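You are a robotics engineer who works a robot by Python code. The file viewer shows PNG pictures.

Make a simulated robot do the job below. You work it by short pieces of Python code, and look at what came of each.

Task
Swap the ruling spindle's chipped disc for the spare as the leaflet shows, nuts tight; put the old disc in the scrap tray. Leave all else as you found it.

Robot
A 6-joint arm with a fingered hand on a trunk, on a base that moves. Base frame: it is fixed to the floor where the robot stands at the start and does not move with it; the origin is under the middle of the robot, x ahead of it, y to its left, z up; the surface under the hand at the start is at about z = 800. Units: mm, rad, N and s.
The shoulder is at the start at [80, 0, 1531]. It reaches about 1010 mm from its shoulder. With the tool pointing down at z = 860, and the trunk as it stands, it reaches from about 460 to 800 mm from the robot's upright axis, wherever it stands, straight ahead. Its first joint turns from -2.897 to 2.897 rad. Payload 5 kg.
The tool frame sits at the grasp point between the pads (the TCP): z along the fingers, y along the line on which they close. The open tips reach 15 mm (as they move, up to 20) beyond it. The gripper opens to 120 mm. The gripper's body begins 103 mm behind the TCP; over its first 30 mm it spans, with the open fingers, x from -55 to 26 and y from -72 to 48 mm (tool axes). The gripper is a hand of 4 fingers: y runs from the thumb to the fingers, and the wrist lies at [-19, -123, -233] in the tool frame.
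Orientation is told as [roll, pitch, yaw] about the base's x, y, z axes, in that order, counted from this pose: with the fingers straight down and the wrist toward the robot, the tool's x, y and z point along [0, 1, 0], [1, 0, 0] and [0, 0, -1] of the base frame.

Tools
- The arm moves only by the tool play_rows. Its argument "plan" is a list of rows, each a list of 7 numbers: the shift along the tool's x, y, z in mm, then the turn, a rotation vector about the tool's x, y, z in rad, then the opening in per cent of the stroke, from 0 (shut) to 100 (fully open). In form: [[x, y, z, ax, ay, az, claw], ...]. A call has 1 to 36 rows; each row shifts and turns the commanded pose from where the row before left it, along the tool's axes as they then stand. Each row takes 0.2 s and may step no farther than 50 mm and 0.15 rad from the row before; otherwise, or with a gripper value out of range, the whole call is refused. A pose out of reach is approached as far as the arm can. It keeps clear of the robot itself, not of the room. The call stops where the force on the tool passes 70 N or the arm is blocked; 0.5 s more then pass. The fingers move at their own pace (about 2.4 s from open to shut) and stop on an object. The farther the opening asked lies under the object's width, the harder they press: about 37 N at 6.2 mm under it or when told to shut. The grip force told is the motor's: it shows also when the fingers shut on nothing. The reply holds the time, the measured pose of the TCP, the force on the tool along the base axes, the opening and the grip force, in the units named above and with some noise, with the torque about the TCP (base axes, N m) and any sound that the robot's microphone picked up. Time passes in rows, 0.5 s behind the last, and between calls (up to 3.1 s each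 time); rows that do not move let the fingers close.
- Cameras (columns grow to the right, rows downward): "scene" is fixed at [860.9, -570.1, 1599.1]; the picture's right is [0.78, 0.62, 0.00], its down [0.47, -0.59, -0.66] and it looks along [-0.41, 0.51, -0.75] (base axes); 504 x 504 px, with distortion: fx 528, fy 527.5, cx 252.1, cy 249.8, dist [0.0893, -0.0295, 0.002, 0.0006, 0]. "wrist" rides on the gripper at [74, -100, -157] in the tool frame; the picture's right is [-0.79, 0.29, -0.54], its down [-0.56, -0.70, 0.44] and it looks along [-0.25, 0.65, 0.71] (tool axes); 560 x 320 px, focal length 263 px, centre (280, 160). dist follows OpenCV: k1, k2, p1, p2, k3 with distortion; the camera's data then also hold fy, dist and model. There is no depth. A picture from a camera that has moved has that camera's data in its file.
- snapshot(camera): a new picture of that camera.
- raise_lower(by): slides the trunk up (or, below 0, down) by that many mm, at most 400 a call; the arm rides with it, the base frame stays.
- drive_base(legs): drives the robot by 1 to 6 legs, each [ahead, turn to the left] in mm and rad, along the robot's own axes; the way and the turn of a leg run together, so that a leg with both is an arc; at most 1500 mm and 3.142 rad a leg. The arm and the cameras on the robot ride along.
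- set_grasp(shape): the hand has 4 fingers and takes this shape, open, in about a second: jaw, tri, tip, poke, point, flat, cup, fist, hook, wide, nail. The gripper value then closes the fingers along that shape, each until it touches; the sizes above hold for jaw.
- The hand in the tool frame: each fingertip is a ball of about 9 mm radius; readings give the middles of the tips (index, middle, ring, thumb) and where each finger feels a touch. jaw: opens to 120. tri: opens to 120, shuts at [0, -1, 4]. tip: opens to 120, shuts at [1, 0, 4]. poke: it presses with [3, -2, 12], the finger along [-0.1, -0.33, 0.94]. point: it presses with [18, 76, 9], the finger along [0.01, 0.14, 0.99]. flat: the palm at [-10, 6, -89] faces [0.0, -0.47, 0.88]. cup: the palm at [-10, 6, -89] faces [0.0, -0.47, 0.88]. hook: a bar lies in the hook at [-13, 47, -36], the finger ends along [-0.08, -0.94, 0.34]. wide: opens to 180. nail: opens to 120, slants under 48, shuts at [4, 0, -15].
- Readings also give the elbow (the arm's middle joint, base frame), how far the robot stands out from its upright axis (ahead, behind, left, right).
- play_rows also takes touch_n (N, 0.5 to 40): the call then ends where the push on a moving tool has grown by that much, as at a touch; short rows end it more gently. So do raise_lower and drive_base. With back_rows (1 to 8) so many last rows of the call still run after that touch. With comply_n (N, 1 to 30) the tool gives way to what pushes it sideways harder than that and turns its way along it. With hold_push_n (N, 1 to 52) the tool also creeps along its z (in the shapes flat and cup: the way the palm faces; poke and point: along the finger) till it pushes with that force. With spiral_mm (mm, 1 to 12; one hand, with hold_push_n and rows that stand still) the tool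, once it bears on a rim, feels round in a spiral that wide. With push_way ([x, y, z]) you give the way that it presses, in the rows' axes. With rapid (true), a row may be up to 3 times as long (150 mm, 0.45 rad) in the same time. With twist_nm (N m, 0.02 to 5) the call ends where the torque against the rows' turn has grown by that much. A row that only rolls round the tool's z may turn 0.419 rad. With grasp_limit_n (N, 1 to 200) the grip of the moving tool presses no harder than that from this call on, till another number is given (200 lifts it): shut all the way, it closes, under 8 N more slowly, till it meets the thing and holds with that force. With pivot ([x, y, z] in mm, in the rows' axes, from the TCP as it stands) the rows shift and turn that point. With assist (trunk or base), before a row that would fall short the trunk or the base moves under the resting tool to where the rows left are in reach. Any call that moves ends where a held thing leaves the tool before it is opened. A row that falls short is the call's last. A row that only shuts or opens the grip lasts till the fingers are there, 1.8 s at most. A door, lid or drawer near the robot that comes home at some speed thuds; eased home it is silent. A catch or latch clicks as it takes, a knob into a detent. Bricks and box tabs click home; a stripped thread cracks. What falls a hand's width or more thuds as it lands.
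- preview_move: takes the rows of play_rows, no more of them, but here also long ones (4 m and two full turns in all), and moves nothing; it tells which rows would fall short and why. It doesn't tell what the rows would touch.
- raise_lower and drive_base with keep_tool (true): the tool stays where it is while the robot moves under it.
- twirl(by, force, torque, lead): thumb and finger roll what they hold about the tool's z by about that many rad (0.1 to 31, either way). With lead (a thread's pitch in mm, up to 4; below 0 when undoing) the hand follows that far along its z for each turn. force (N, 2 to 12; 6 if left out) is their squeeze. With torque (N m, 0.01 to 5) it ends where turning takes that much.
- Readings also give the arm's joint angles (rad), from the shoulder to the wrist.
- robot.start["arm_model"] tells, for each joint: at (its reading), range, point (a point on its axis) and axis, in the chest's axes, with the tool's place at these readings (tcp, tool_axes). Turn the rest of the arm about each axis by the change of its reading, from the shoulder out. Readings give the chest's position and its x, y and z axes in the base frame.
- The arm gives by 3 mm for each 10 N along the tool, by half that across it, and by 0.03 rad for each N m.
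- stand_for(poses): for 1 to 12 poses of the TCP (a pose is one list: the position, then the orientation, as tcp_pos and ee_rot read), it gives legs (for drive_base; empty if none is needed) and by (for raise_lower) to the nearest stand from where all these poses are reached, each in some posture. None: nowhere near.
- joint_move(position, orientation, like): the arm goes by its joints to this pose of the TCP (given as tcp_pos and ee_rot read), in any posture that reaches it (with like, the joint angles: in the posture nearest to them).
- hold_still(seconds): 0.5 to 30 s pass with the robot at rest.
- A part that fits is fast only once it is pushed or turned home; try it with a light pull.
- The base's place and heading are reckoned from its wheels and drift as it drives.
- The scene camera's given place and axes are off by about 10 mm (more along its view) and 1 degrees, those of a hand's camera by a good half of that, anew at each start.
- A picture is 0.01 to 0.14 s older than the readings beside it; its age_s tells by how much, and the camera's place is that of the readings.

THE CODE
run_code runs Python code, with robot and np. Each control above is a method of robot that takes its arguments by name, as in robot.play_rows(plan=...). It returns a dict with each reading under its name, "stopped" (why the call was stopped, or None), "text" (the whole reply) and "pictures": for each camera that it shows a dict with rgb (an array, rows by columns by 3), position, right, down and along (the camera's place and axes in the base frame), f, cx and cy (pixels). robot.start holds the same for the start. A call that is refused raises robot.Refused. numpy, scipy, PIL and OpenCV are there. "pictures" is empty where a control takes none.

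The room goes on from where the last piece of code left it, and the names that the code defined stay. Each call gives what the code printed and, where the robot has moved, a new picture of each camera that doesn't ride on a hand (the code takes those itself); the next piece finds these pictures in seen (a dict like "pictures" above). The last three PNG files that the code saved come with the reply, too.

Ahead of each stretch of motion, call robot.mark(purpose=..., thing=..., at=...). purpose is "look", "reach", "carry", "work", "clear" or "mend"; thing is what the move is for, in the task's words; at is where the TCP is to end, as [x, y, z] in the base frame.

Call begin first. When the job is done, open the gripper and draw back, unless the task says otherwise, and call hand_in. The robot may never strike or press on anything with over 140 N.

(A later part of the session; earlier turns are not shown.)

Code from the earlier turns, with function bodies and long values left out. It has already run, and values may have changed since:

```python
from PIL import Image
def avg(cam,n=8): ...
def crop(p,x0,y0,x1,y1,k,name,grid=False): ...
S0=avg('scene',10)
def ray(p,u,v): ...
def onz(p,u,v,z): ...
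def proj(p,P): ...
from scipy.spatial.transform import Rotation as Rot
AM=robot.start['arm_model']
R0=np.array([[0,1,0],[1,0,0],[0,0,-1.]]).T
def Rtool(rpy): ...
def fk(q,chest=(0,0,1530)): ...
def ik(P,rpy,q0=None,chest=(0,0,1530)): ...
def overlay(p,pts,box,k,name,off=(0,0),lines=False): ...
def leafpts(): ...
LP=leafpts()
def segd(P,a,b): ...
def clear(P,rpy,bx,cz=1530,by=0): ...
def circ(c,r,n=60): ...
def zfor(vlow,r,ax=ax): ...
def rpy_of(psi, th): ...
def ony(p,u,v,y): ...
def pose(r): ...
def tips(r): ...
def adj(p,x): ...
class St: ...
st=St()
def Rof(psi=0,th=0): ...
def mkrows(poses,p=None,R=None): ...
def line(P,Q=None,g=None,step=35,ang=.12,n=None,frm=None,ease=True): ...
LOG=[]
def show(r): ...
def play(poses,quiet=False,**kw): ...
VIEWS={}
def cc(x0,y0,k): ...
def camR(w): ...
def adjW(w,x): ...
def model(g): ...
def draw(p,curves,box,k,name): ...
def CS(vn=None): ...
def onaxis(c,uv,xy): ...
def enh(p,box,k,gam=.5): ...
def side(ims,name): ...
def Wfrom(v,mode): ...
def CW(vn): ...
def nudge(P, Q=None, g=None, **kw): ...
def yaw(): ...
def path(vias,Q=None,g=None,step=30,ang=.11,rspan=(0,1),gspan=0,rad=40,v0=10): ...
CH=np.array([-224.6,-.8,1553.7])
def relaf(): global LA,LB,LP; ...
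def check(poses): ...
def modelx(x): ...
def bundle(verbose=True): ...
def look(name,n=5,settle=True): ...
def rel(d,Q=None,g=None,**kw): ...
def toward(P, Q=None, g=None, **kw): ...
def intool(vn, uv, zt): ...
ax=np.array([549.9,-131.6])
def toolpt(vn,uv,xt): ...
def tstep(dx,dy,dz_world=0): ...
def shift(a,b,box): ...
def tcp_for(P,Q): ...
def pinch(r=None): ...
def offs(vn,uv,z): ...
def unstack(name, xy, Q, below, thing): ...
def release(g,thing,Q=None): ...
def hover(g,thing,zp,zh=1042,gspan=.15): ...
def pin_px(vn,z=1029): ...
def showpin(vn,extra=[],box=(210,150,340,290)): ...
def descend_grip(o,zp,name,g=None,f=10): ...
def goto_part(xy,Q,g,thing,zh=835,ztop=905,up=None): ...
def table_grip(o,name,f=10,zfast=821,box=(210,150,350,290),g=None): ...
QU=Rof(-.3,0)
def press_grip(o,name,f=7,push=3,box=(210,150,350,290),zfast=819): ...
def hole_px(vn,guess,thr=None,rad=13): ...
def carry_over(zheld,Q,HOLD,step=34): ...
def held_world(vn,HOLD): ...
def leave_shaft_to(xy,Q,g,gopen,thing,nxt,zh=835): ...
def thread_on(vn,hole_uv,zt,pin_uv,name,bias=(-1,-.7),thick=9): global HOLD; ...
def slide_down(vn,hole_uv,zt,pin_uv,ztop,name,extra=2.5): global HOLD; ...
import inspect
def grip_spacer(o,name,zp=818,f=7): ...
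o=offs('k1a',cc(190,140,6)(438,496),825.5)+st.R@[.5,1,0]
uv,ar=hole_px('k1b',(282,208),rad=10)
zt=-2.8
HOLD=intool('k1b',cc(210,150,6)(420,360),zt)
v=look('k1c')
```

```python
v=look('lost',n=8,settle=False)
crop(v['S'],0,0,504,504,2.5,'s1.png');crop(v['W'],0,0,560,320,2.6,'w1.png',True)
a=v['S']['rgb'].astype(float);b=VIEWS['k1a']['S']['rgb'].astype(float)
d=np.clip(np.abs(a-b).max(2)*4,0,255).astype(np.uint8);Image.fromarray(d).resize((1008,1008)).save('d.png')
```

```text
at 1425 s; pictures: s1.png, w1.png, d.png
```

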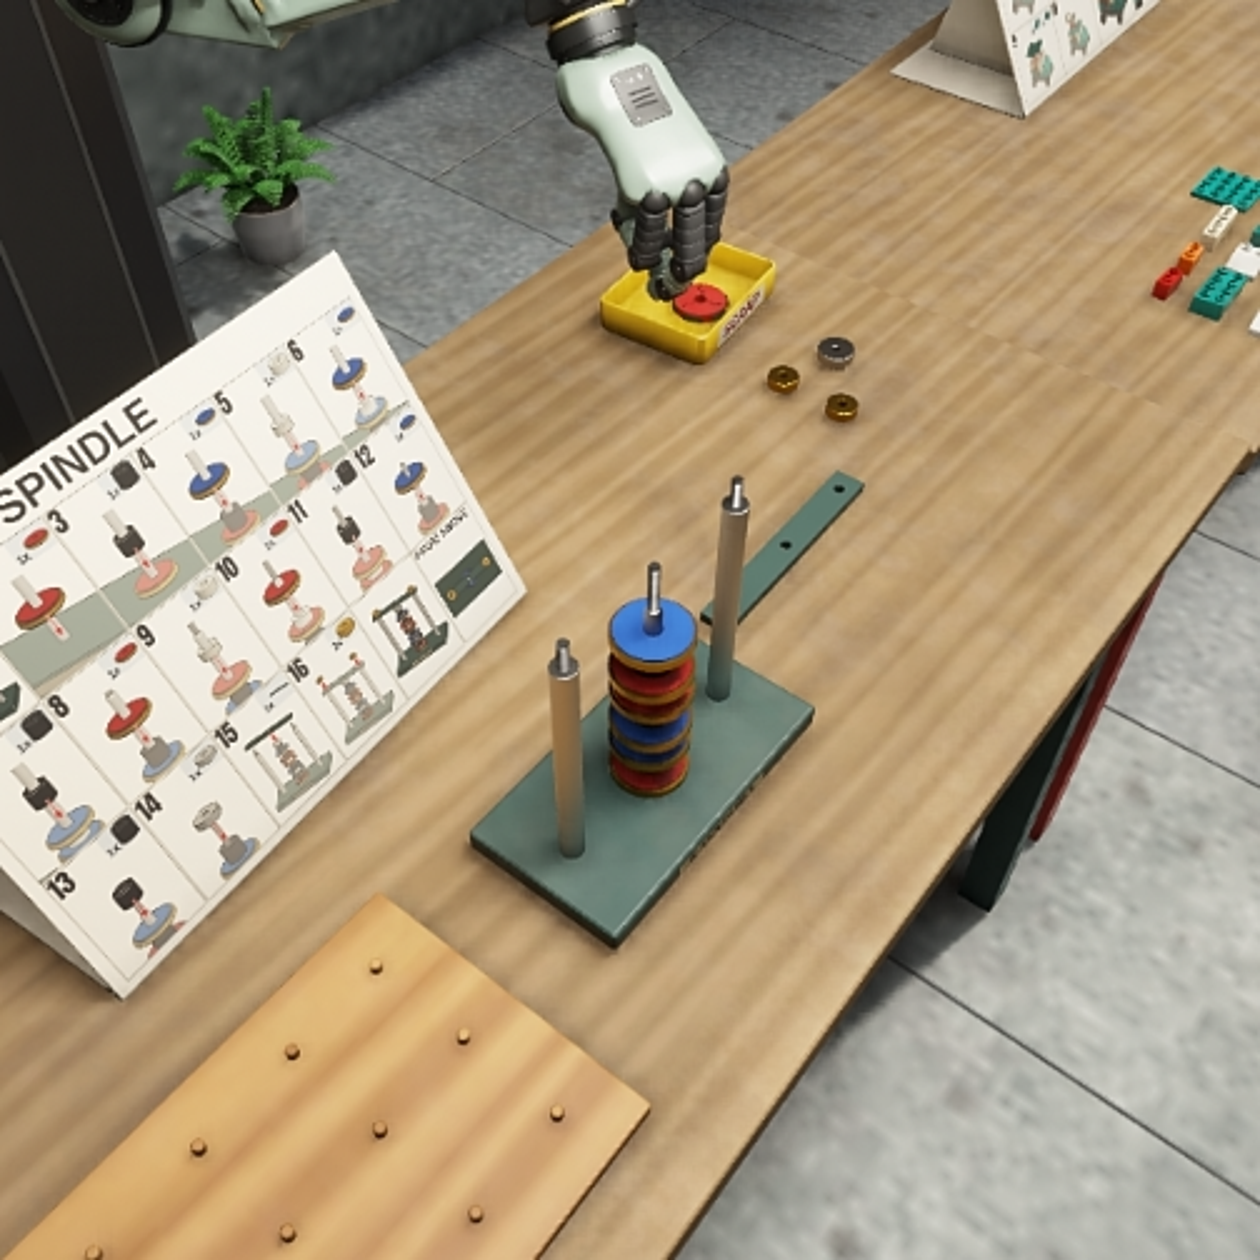

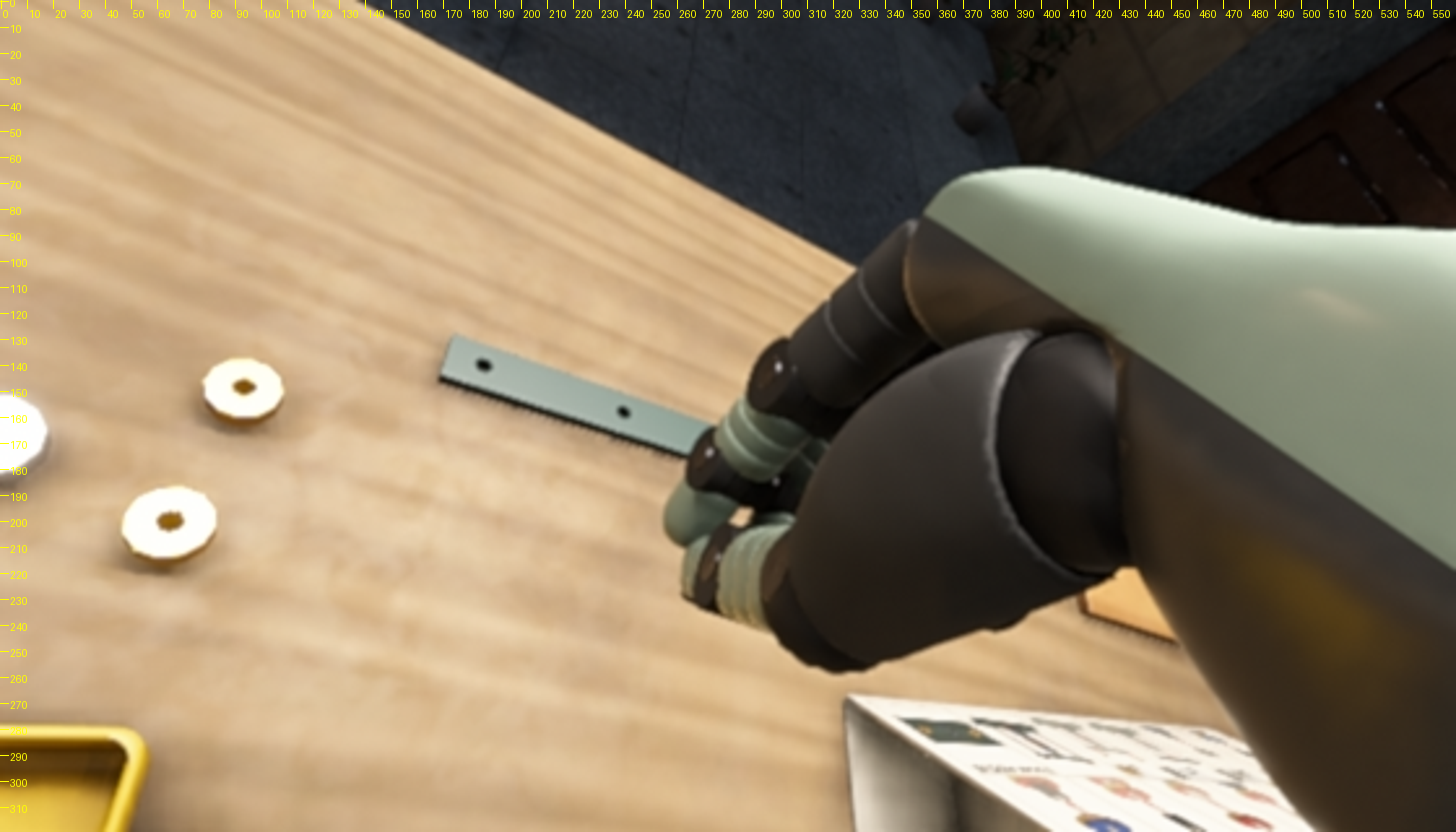

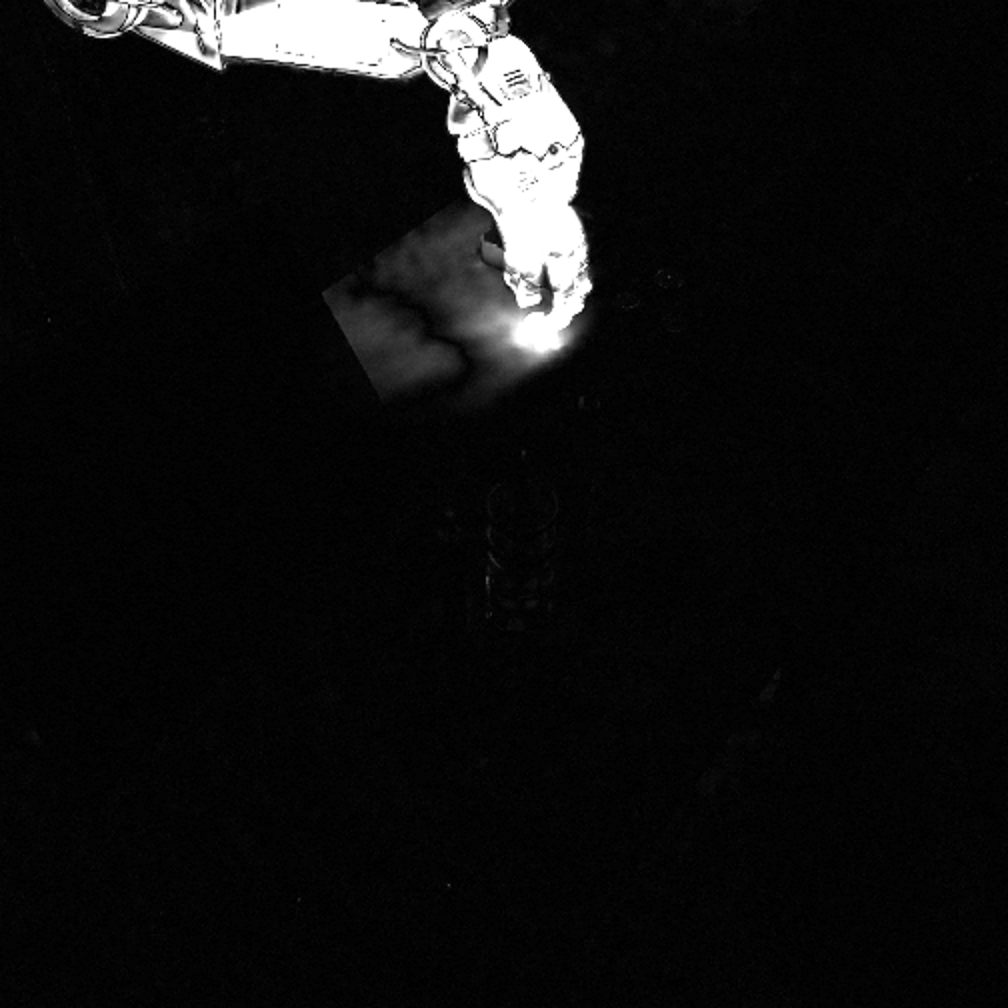

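```python
print(st.r['text'])
crop(v['S'],200,20,340,170,8,'s1.png',True)
crop(S0,200,20,340,170,8,'s2.png',True)
cs=CS('lost')
for uv in [(165,142),(240,95),(295,65),(133,101),(210,237),(78,140)]:
    print(uv,onz(cs,*uv,802))
```

```text
t: 1423.3
tcp_pos: [345.5, 151.2, 992.4]
ee_rot: [0.004, 0.001, -0.295]
contact_force: [0.2, -0.2, -0.2]
mean force: [-0.67, 0.23, -0.37]
torque: [-0.02, 0.01, -0.01]
gripper_width: 0.0
gripper_force: 7.1
shape: tri
fingertips: [[11.4, 4.5, 5.5], [-11.1, 4.7, 4.7], [-32.9, -9.0, -64.6], [0.8, -8.5, 3.2]]
joint angles: [-0.433, 0.082, 0.0, 1.819, -0.414, -1.4, 0.693]
elbow: [-81.4, 30.0, 1150.9]
trunk travel left (down, up): [-833.0, 7.0]
robot x, y, heading: [-227.0, -1.3, -0.003]
stands out: [624.0, 296.0, 338.0, 338.0]
chest position: [-225.6, -0.8, 1553.7]
chest axes: [[1.0, -0.0042, 0.0002], [0.0042, 1.0, -0.0004], [-0.0002, 0.0004, 1.0]]
heard: thud
(165, 142) [ 73.83 121.1  802.  ]
(240, 95) [ 89.39 388.32 802.  ]
(295, 65) [117.94 600.33 802.  ]
(133, 101) [-108.36  192.51  802.  ]
(210, 237) [359.88 -45.58 802.  ]
(78, 140) [-90.67  -2.79 802.  ]
at 1425 s; pictures: s1.png, s2.png
```

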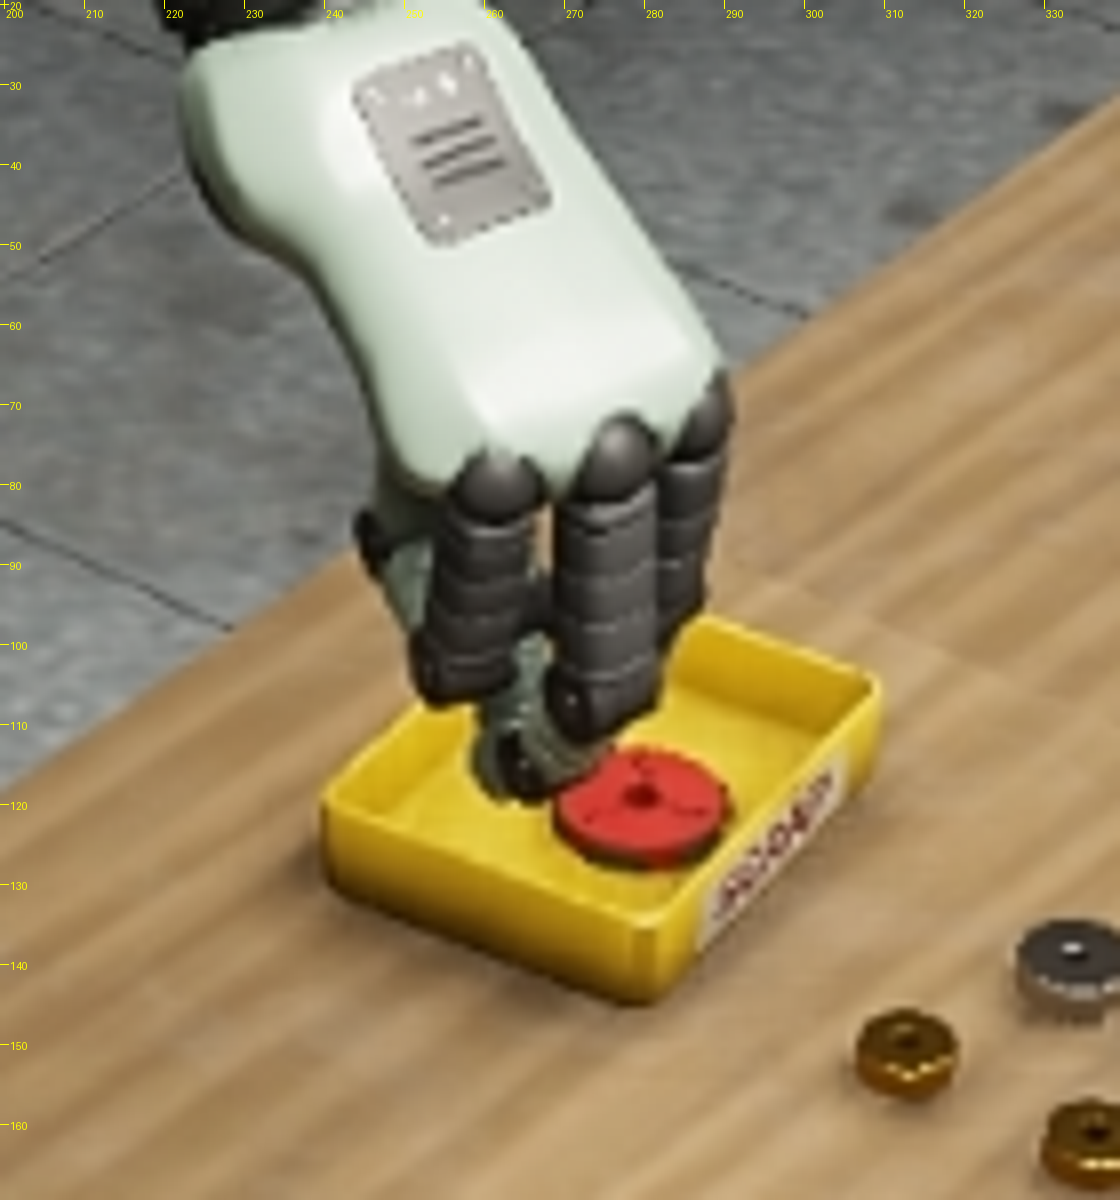

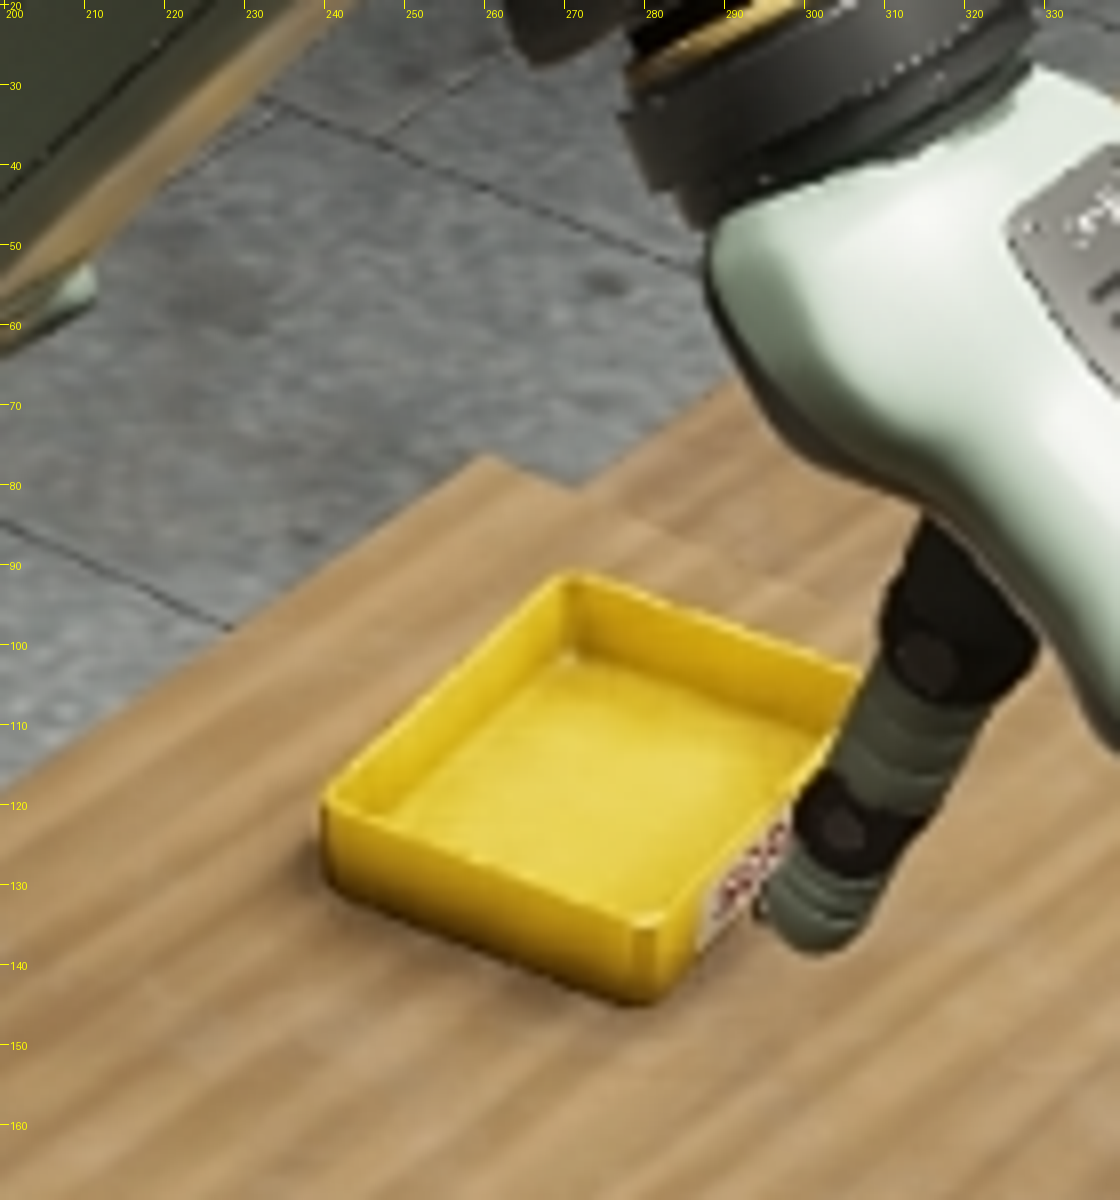

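```python
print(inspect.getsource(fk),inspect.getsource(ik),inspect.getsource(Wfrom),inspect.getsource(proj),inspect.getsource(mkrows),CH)
cw=CW('lost');p0,R0_=pose(VIEWS['lost']['r'])
camP=R0_.T@(np.array(cw['position'])-p0);camA=R0_.T@np.array([cw['right'],cw['down'],cw['along']]).T
print(camP,camA)
q0=np.array(st.r['joint angles']);print(fk(q0,CH))
```

```text
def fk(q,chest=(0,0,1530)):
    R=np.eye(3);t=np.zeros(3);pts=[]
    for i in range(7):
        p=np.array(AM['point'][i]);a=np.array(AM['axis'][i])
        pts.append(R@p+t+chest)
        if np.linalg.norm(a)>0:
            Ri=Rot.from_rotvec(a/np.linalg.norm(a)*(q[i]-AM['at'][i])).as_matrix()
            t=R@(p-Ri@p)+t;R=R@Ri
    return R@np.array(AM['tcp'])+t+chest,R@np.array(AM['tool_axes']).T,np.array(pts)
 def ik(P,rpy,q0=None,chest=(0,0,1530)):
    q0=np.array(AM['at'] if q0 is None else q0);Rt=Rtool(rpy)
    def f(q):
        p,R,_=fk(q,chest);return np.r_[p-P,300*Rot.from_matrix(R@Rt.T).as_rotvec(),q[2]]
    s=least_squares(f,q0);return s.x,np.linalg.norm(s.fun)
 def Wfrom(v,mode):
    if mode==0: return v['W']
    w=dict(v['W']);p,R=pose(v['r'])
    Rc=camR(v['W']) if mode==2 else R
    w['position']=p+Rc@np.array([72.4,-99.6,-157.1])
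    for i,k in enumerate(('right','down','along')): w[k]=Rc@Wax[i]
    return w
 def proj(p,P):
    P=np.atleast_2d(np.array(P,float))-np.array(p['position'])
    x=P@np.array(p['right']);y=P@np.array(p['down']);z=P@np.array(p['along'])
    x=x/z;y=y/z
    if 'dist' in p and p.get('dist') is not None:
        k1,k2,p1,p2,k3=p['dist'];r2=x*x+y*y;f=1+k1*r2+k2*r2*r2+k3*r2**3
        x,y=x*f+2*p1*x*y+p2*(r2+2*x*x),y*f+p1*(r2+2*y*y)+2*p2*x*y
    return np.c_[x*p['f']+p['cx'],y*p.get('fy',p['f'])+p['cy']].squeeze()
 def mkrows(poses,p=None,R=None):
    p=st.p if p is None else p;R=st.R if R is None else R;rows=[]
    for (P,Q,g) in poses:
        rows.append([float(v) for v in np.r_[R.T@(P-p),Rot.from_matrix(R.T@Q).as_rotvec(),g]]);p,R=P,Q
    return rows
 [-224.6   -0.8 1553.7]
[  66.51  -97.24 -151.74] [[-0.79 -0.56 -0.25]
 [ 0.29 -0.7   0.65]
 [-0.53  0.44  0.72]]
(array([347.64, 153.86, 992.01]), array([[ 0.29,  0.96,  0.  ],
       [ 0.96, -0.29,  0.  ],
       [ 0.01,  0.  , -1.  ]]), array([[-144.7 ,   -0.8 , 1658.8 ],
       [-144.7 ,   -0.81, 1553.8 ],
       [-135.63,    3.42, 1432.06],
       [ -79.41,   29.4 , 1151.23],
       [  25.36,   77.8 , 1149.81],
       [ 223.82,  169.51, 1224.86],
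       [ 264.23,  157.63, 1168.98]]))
at 1425 s; pictures: none, as the robot has not moved
```

```python
rng=np.random.default_rng(0)
gx,gy=np.meshgrid(np.arange(-500,600,50),np.arange(-600,900,50));FL=np.c_[gx.ravel(),gy.ravel(),np.zeros(gx.size)]
wF=np.exp(-((FL[:,0]+0)/400)**2/2-((FL[:,1]-150)/400)**2/2);wF[(abs(FL[:,0]+227)<296)&(abs(FL[:,1])<338)]*=.3
BK=np.array([[x,y,810.] for x in (85,110) for y in range(-450,100,50)])
def vis(C,A,P):
    d=(P-C)@A;u=d[:,0]/d[:,2]*263+280;w=d[:,1]/d[:,2]*263+160
    ok=(d[:,2]>0)&(u>5)&(u<555)&(w>5)&(w<315)&~((u>250)&(w>60))
    t=(C[2]-790)/(C[2]-P[:,2]);Xc=C[0]+t*(P[:,0]-C[0]);ok&=~((P[:,2]<700)&(Xc>75)&(Xc<740))
    return ok
lo,hi=np.array(AM['range']).T
res=[]
for i in range(40000):
    q=np.clip(q0+rng.normal(size=7)*[.6,.4,0,.5,.8,.7,1.0],lo+.05*(hi>lo),hi-.05*(hi>lo))
    p,R,pts=fk(q,CH)
    if p[2]<980 or np.hypot(p[0]+227,p[1])<330 or pts[3:,2].min()<1000: continue
    C=p+R@camP;A=R@camA
    s=(wF*vis(C,A,FL)).sum()/wF.sum()
    if s<.25: continue
    if min(segd(LP,pts[j],pts[j+1]) for j in (3,4,5))<130 or segd(LP,pts[6],p)<130: continue
    res.append((s-.04*np.linalg.norm(q-q0),s,vis(C,A,BK).mean(),q,p,R,C))
res.sort(key=lambda t:-t[0])
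for t in res[:12]: print(round(t[1],2),round(t[2],2),t[3],t[4].round(),Rot.from_matrix(t[5]@R0.T).as_euler('xyz'),t[6].round())
```

```text
0.82 0.0 [-1.56  0.53  0.    1.44 -0.34 -1.96  0.  ] [ -83.  527. 1065.] [-0.38  0.58  1.21] [-200.  551. 1216.]
0.79 0.0 [-1.51  0.39  0.    1.52 -0.33 -1.96 -0.35] [ -48.  458. 1023.] [-0.39  0.74  1.49] [-166.  473. 1173.]
0.77 0.0 [-1.34  0.14  0.    1.83 -0.32 -1.96 -0.08] [ -4. 355. 997.] [-0.37  0.61  1.08] [-112.  398. 1149.]
0.76 0.0 [-1.53  0.37  0.    1.58 -0.37 -1.9   0.25] [ -69.  483. 1020.] [-0.35  0.47  0.96] [-182.  522. 1171.]
0.73 0.0 [-1.37  0.12  0.    1.88 -0.43 -1.96  0.37] [  -2.  366. 1005.] [-0.37  0.4   0.64] [-106.  433. 1152.]
0.73 0.0 [-1.24 -0.06  0.    2.19 -0.3  -1.96 -0.22] [  13.  281. 1035.] [-0.33  0.49  1.13] [-101.  302. 1188.]
0.72 0.0 [-1.73 -0.02  0.    2.07 -0.53 -1.96  0.61] [-117.  352. 1016.] [-0.3   0.24  0.76] [-239.  386. 1161.]
0.72 0.0 [-1.5   0.55  0.    1.57 -0.17 -1.96 -0.47] [ -66.  546. 1111.] [-0.24  0.55  1.76] [-163.  512. 1273.]
0.69 0.0 [-1.43  0.1   0.    1.93 -0.52 -1.92  0.24] [  -2.  367. 1020.] [-0.43  0.34  0.77] [-128.  418. 1156.]
0.7 0.0 [-1.78  0.65  0.    1.04 -0.35 -1.69  0.32] [-211.  580.  998.] [-0.38  0.5   1.21] [-332.  594. 1146.]
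0.69 0.0 [-1.47  0.56  0.    1.37 -0.12 -1.8  -0.44] [ -59.  559. 1047.] [-0.18  0.57  1.78] [-148.  533. 1215.]
0.67 0.09 [-1.24  0.02  0.    2.   -0.24 -1.96 -0.6 ] [  21.  296. 1004.] [-0.28  0.69  1.57] [ -85.  302. 1164.]
at 1425 s; pictures: none, as the robot has not moved
```

```python
st.p,st.R=pose(st.r)
T=np.array([-15,375,1020.]);Q=Rtool([-.35,.53,1.05])
ps=path([[190,300,1020],T],Q,37,step=35,ang=.12,rad=120)
print(ik(T,[-.35,.53,1.05],q0,CH))
if check(ps):
    robot.mark(purpose='mend',thing='fallen black spacer',at=list(map(float,T)))
    play(ps);v=look('f1',n=10);crop(v['W'],0,0,560,320,2.8,'w1.png',True)
```

```text
(array([-1.38,  0.15, -0.  ,  1.89, -0.34, -1.97, -0.01]), np.float64(2.1344266723884926e-13))
16 rows; leaflet clearance 243 ik 0.0 every row is in reach
stop: None | tcp [-13.9, 376.1, 1017.5] [-0.353, 0.527, 1.045] F [-0.2, -0.5, 0.3] T [-0.01, 0.01, 0.0] w 42.8 gf 0.1 tips [11.9, 31.2, 4.4] [0.7, -31.8, 3.4] chest [-225.6, -1.0, 1553.7]
   > joints allow a turn about the tool's z of: [0.349, -0.524]
   meas-cmd [ 1.1  1.1 -2.5] [ 1.3  -3.74 -3.49]
at 1429 s; pictures: scene, w1.png
```

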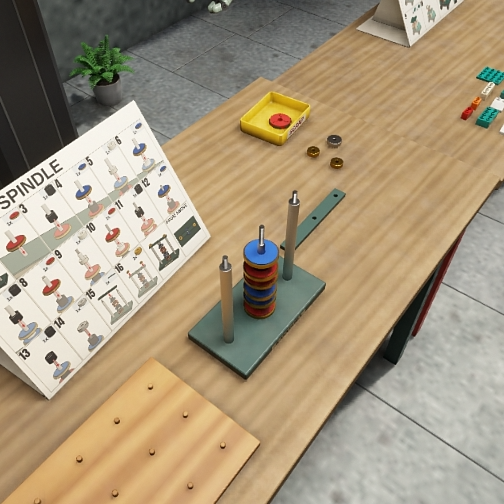

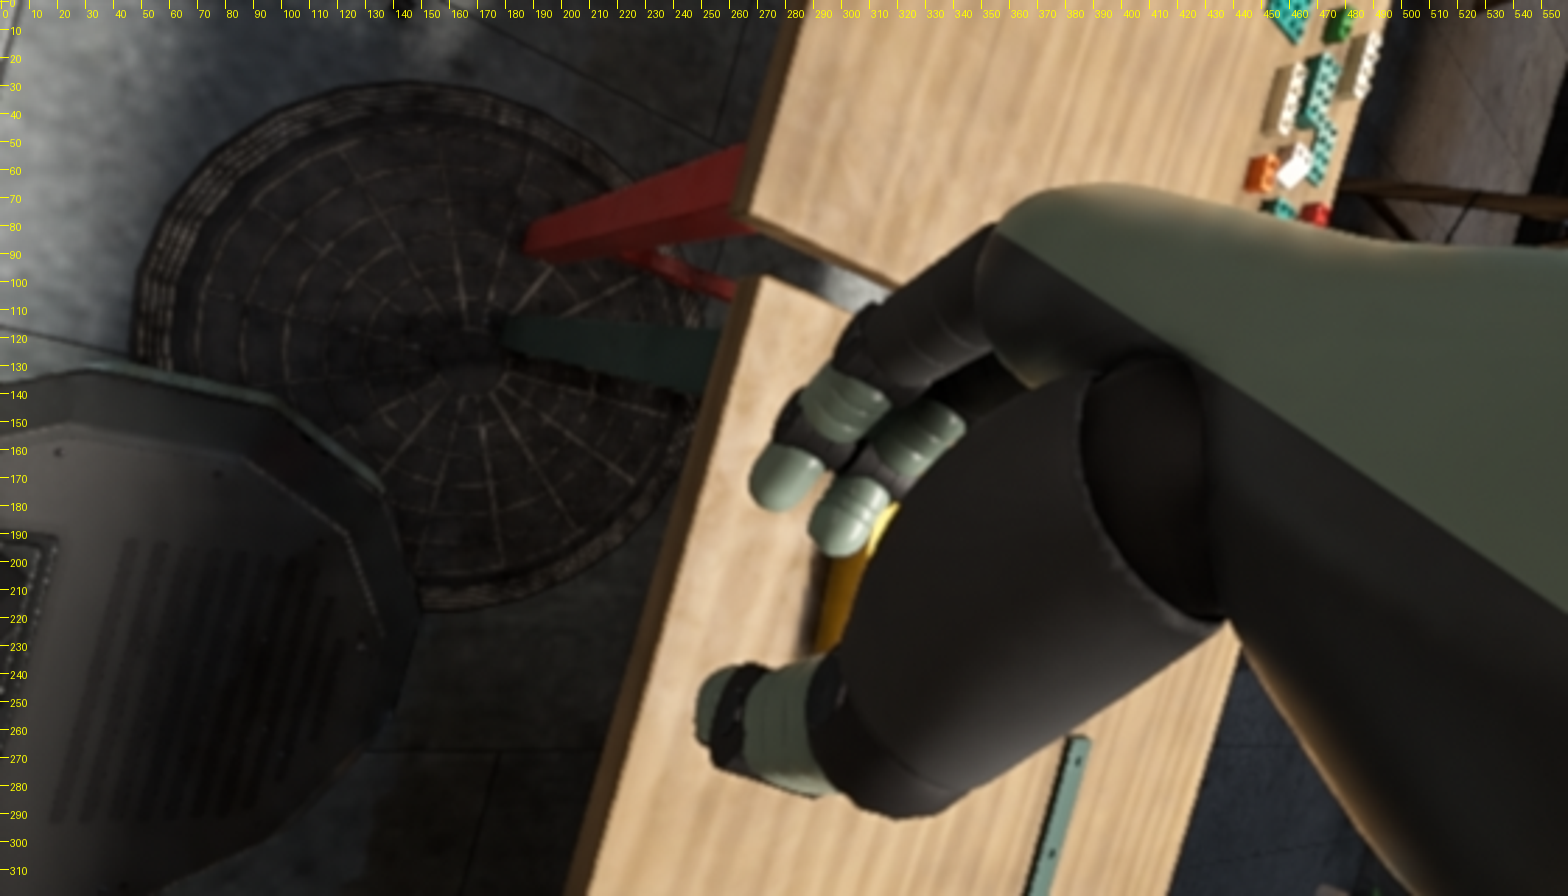

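```python
def avgf(cam,n):
    acc=0
    for i in range(n): p=robot.snapshot(camera=cam)['pictures'][cam];acc=acc+p['rgb'].astype(float)
    return acc/n
def bright(a,box,k,name,top=90,gam=.7):
    b=np.clip(a/top,0,1)**gam*255
    crop(dict(rgb=b.astype(np.uint8)),*box,k,name,True)
A1=avgf('wrist',25)
bright(A1,(0,0,280,170),5.5,'w1.png',top=110);bright(A1,(0,150,280,320),5.5,'w2.png',top=70)
cw=CW('f1')
for uv in [(0,0),(280,0),(260,80),(200,319),(0,319),(100,319),(165,130),(180,118),(188,86)]: print(uv,onz(cw,*uv,0))
```

```text
(0, 0) [-476.79  626.04    0.  ]
(280, 0) [ 385.8  1120.54    0.  ]
(260, 80) [400.22 733.92   0.  ]
(200, 319) [ 443.96 -474.62    0.  ]
(0, 319) [-285.02 -394.15    0.  ]
(100, 319) [  13.62 -427.12    0.  ]
(165, 130) [ 56.15 382.58   0.  ]
(180, 118) [ 99.31 447.59   0.  ]
(188, 86) [ 95.41 584.77   0.  ]
at 1429 s; pictures: w1.png, w2.png
```

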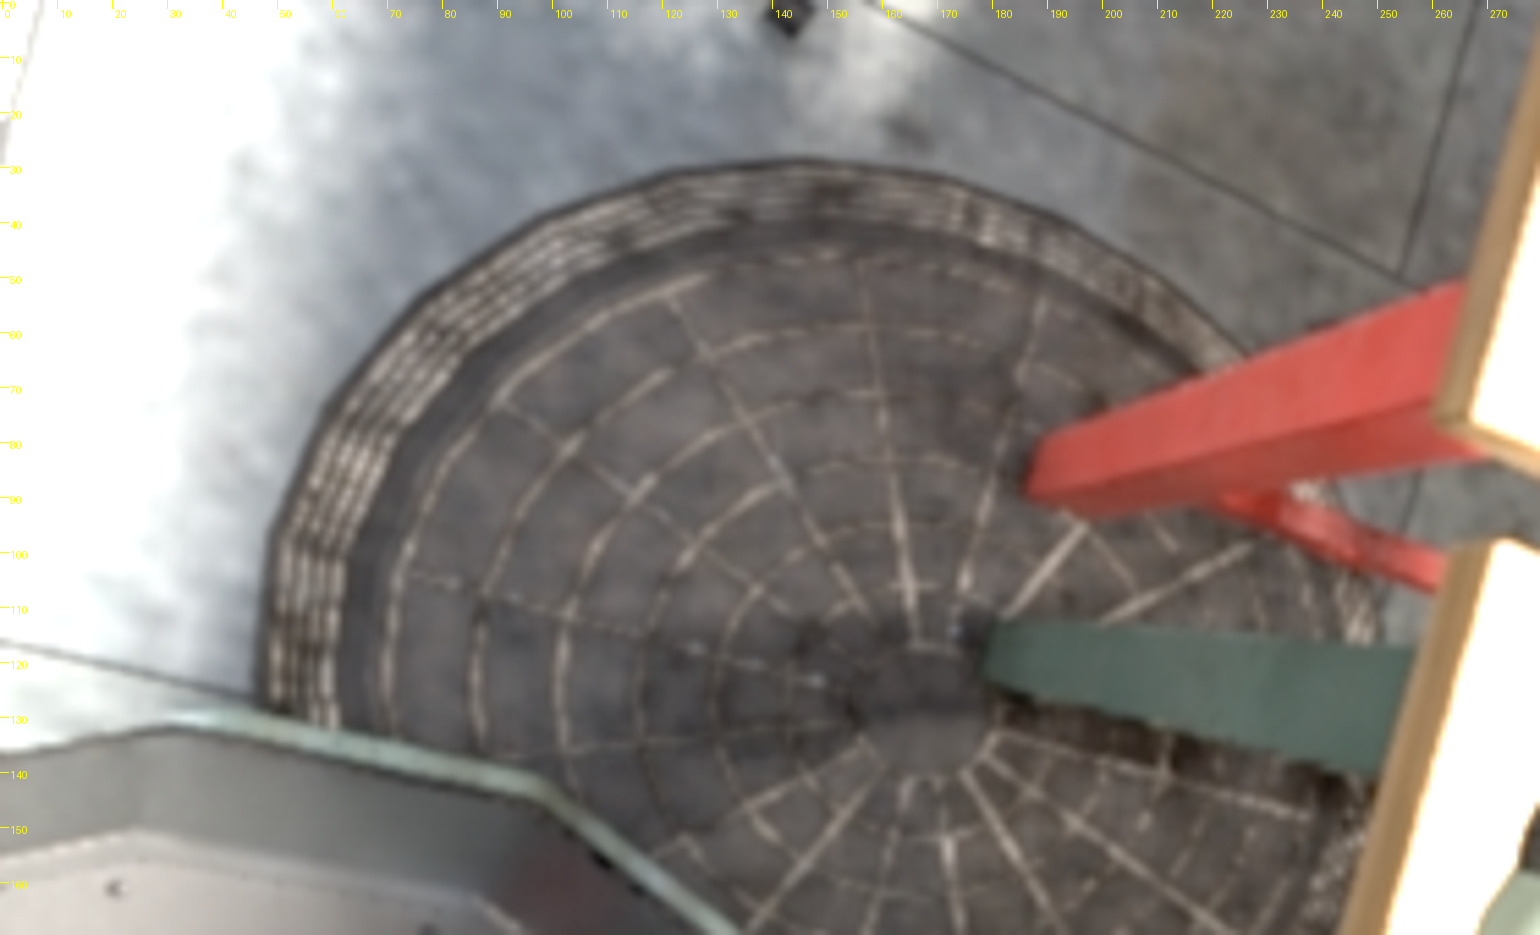

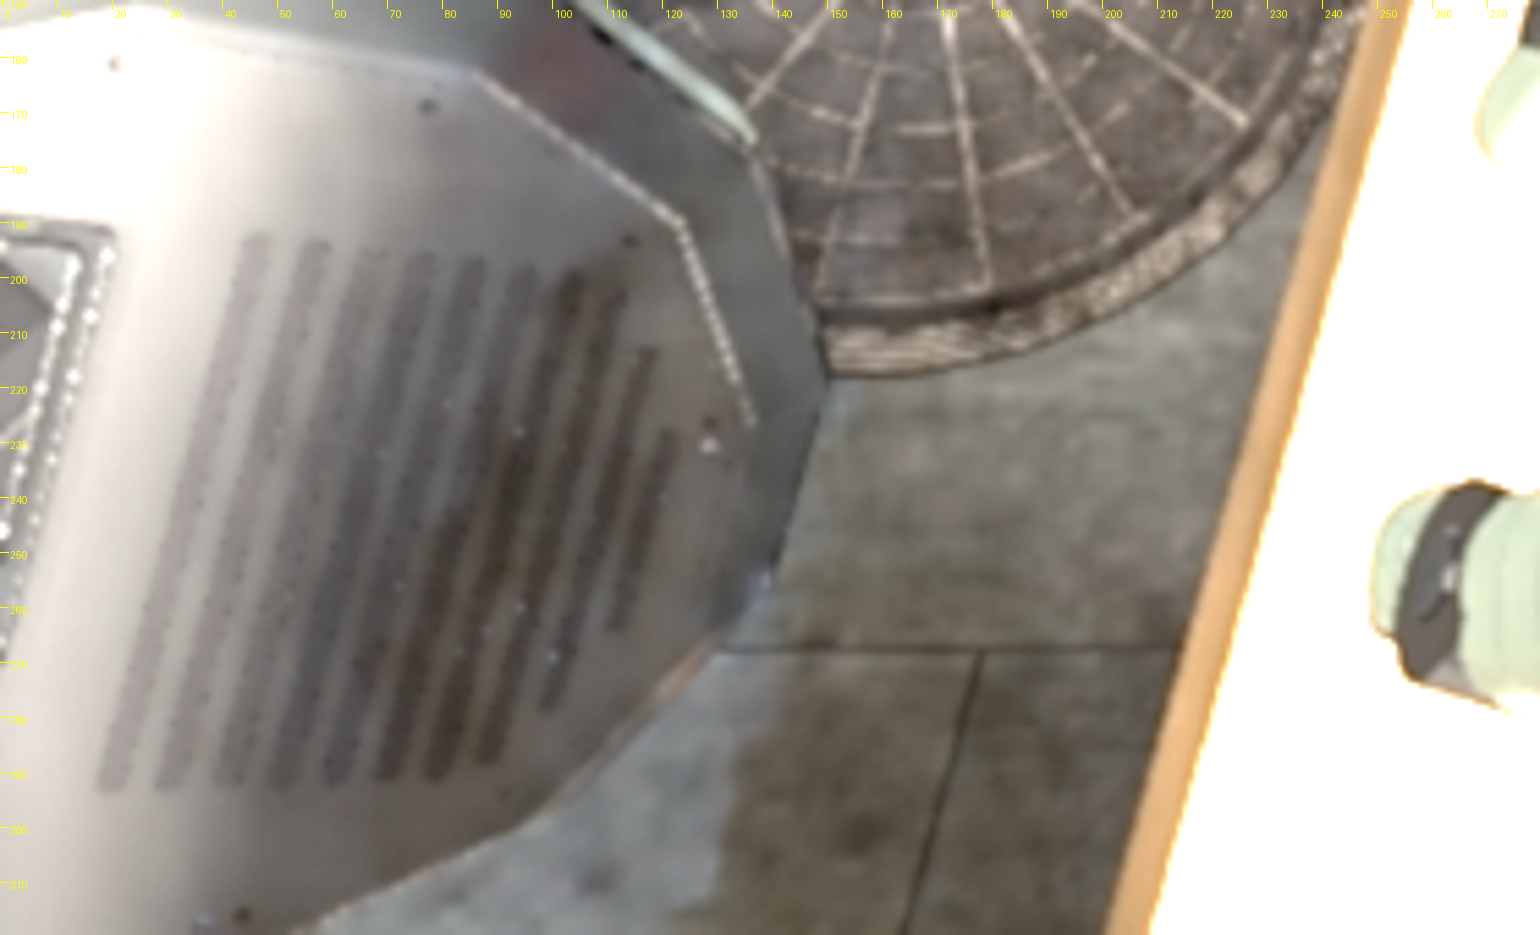

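```python
bright(A1,(120,0,170,30),24,'w1.png',top=110)
P=onz(cw,143,2,13);print(P,np.linalg.norm(P-cw['position']))
draw(dict(cw,rgb=(np.clip(A1/110,0,1)**.7*255).astype(np.uint8)),[circ(P+[0,0,12],13,20),circ(P-[0,0,12],13,20)],(120,0,170,30),24,'w2.png')
```

```text
[-133.24  810.88   13.  ] 1223.2655809984383
at 1429 s; pictures: w1.png, w2.png
```

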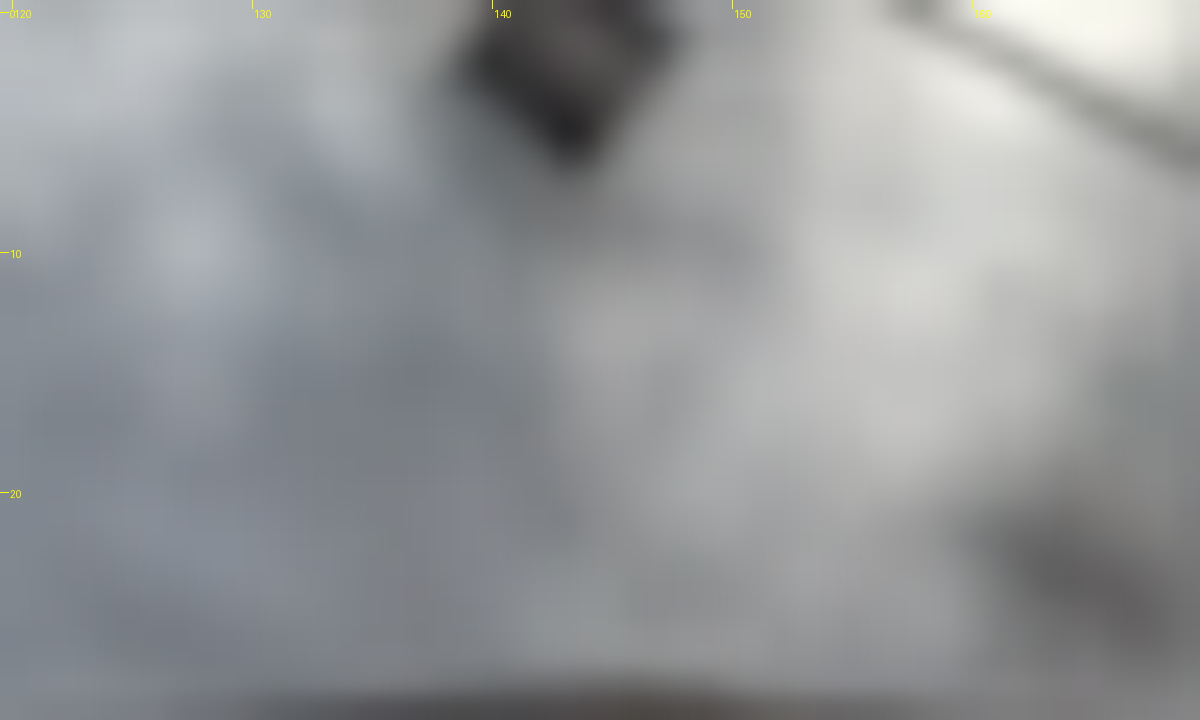

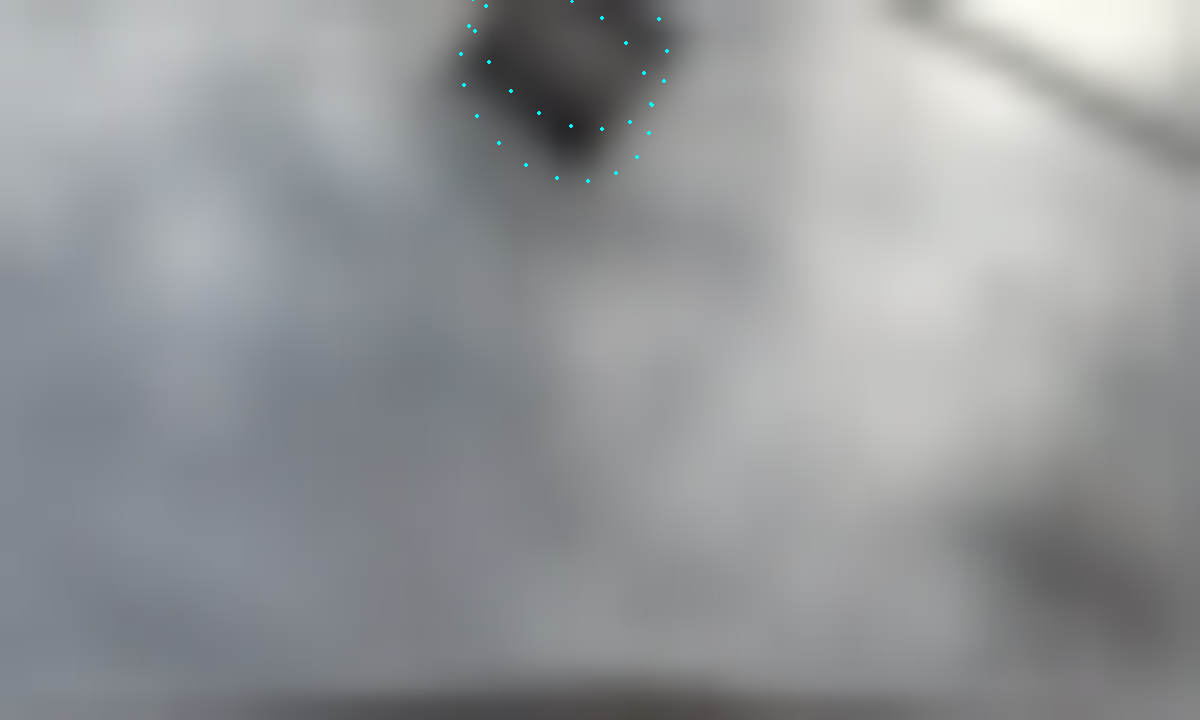

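```python
T=np.array([-140,620,1020.]);Q=Rtool([0,0,1.6])
ps=path([T],Q,37,step=35,ang=.12)
if check(ps):
    robot.mark(purpose='mend',thing='fallen black spacer',at=list(map(float,T)))
    play(ps);v=look('f2',n=10);crop(v['W'],0,0,560,320,2.8,'w1.png',True)
    cw=CW('f2');uv=proj(cw,P);print(uv)
    A2=avgf('wrist',20);x0,y0=int(uv[0])-25,int(uv[1])-20
    bright(A2,(x0,y0,x0+50,y0+40),20,'w2.png',top=200,gam=.7)
for r in LOG:
    if 15<r['gripper_width']<27 and r['gripper_force']>3: print(round(r['t']),r['shape'],r['gripper_width'],r['gripper_force'],r['tcp_pos'],r['ee_rot'])
```

```text
11 rows; leaflet clearance 389 ik 0.0 every row is in reach
stop: None | tcp [-138.2, 622.6, 1019.2] [0.001, -0.001, 1.592] F [0.9, 0.3, -0.3] T [-0.01, 0.0, 0.02] w 42.8 gf 0.0 tips [11.9, 31.2, 4.4] [0.7, -31.8, 3.4] chest [-225.5, -0.9, 1553.7]
   > joints allow a turn about the tool's z of: [2.094, -1.745]
   meas-cmd [ 1.8  2.6 -0.8] [ 0.97  1.02 -8.  ]
[159.29 249.54]
17 tip 25.4 8.3 [549.7, -46.4, 1038.1] [0.001, 0.0, 0.004]
303 tip 26.3 7.9 [441.1, 301.1, 851.0] [0.003, 0.005, 0.304]
306 tip 25.5 8.1 [441.0, 300.9, 815.5] [0.003, 0.004, 0.304]
634 tip 22.0 11.7 [376.6, 304.9, 827.2] [0.001, -0.004, 0.307]
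636 tip 21.8 12.1 [376.0, 304.8, 816.0] [0.0, -0.004, 0.297]
648 tri 23.6 15.4 [550.1, -131.9, 1027.0] [0.003, 0.0, 0.003]
651 tri 23.0 15.3 [549.3, -133.8, 1052.0] [0.001, 0.0, 0.003]
656 tri 23.0 14.8 [500.3, 123.1, 826.6] [0.003, 0.0, 0.003]
658 tri 23.1 14.6 [499.5, 125.1, 814.7] [0.003, 0.0, 0.003]
1140 tip 22.5 8.3 [547.2, -133.1, 991.4] [0.443, 0.001, -1.571]
1143 tip 21.5 8.5 [548.6, -131.8, 1050.1] [0.445, 0.004, -1.566]
1147 tip 21.6 7.9 [320.6, 200.7, 829.1] [0.438, 0.008, -1.298]
1150 tip 22.0 7.7 [319.5, 200.6, 820.3] [0.437, 0.008, -1.299]
1178 tip 20.8 8.2 [547.6, -133.0, 957.0] [0.437, 0.0, -1.565]
1183 tip 20.8 8.1 [550.0, -132.1, 1052.1] [0.437, 0.0, -1.565]
1186 tip 20.8 7.7 [319.9, 128.4, 829.3] [0.437, 0.004, -1.303]
1189 tip 20.8 7.9 [319.8, 126.6, 817.0] [0.436, 0.005, -1.304]
1222 tip 23.2 6.3 [547.4, -133.5, 933.8] [0.44, -0.002, -1.566]
1224 tip 23.0 7.0 [547.3, -133.4, 937.5] [0.44, -0.002, -1.566]
1229 tip 21.5 7.0 [546.6, -134.4, 1046.4] [0.44, -0.002, -1.563]
1232 tip 21.4 6.9 [321.5, 59.9, 826.6] [0.439, 0.007, -1.295]
1234 tip 23.0 3.9 [321.9, 60.0, 816.5] [0.439, 0.008, -1.295]
1319 tri 20.5 3.4 [324.8, 61.6, 815.1] [0.001, 0.002, -0.298]
1320 tri 19.3 4.6 [323.2, 61.0, 826.7] [0.001, 0.001, -0.298]
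1324 tri 18.2 6.1 [552.8, -133.6, 1083.9] [-0.003, 0.003, -0.296]
1326 tri 18.2 6.2 [549.8, -136.4, 1049.7] [-0.003, 0.002, -0.296]
1328 tri 19.4 6.5 [551.1, -134.5, 1016.5] [-0.003, 0.002, -0.296]
1333 tri 17.9 5.9 [551.9, -133.5, 949.3] [-0.002, -0.001, -0.297]
1335 tri 17.4 6.1 [551.8, -132.9, 933.2] [-0.002, 0.0, -0.297]
1372 tri 20.8 5.6 [321.2, 128.4, 821.8] [0.001, -0.001, -0.297]
1376 tri 19.9 7.0 [551.3, -135.0, 1090.1] [0.001, 0.004, -0.298]
1378 tri 19.9 7.3 [550.4, -134.8, 1056.1] [0.001, 0.001, -0.299]
1380 tri 20.7 7.4 [549.9, -133.9, 1009.0] [0.001, -0.001, -0.299]
1382 tri 21.0 7.1 [550.0, -133.2, 998.3] [0.001, 0.001, -0.299]
1385 tri 16.6 6.6 [548.9, -132.8, 957.4] [0.001, -0.001, -0.299]
1420 tri 18.8 6.9 [318.8, 201.9, 822.4] [0.001, -0.001, -0.299]
at 1432 s; pictures: scene, w1.png, w2.png
```

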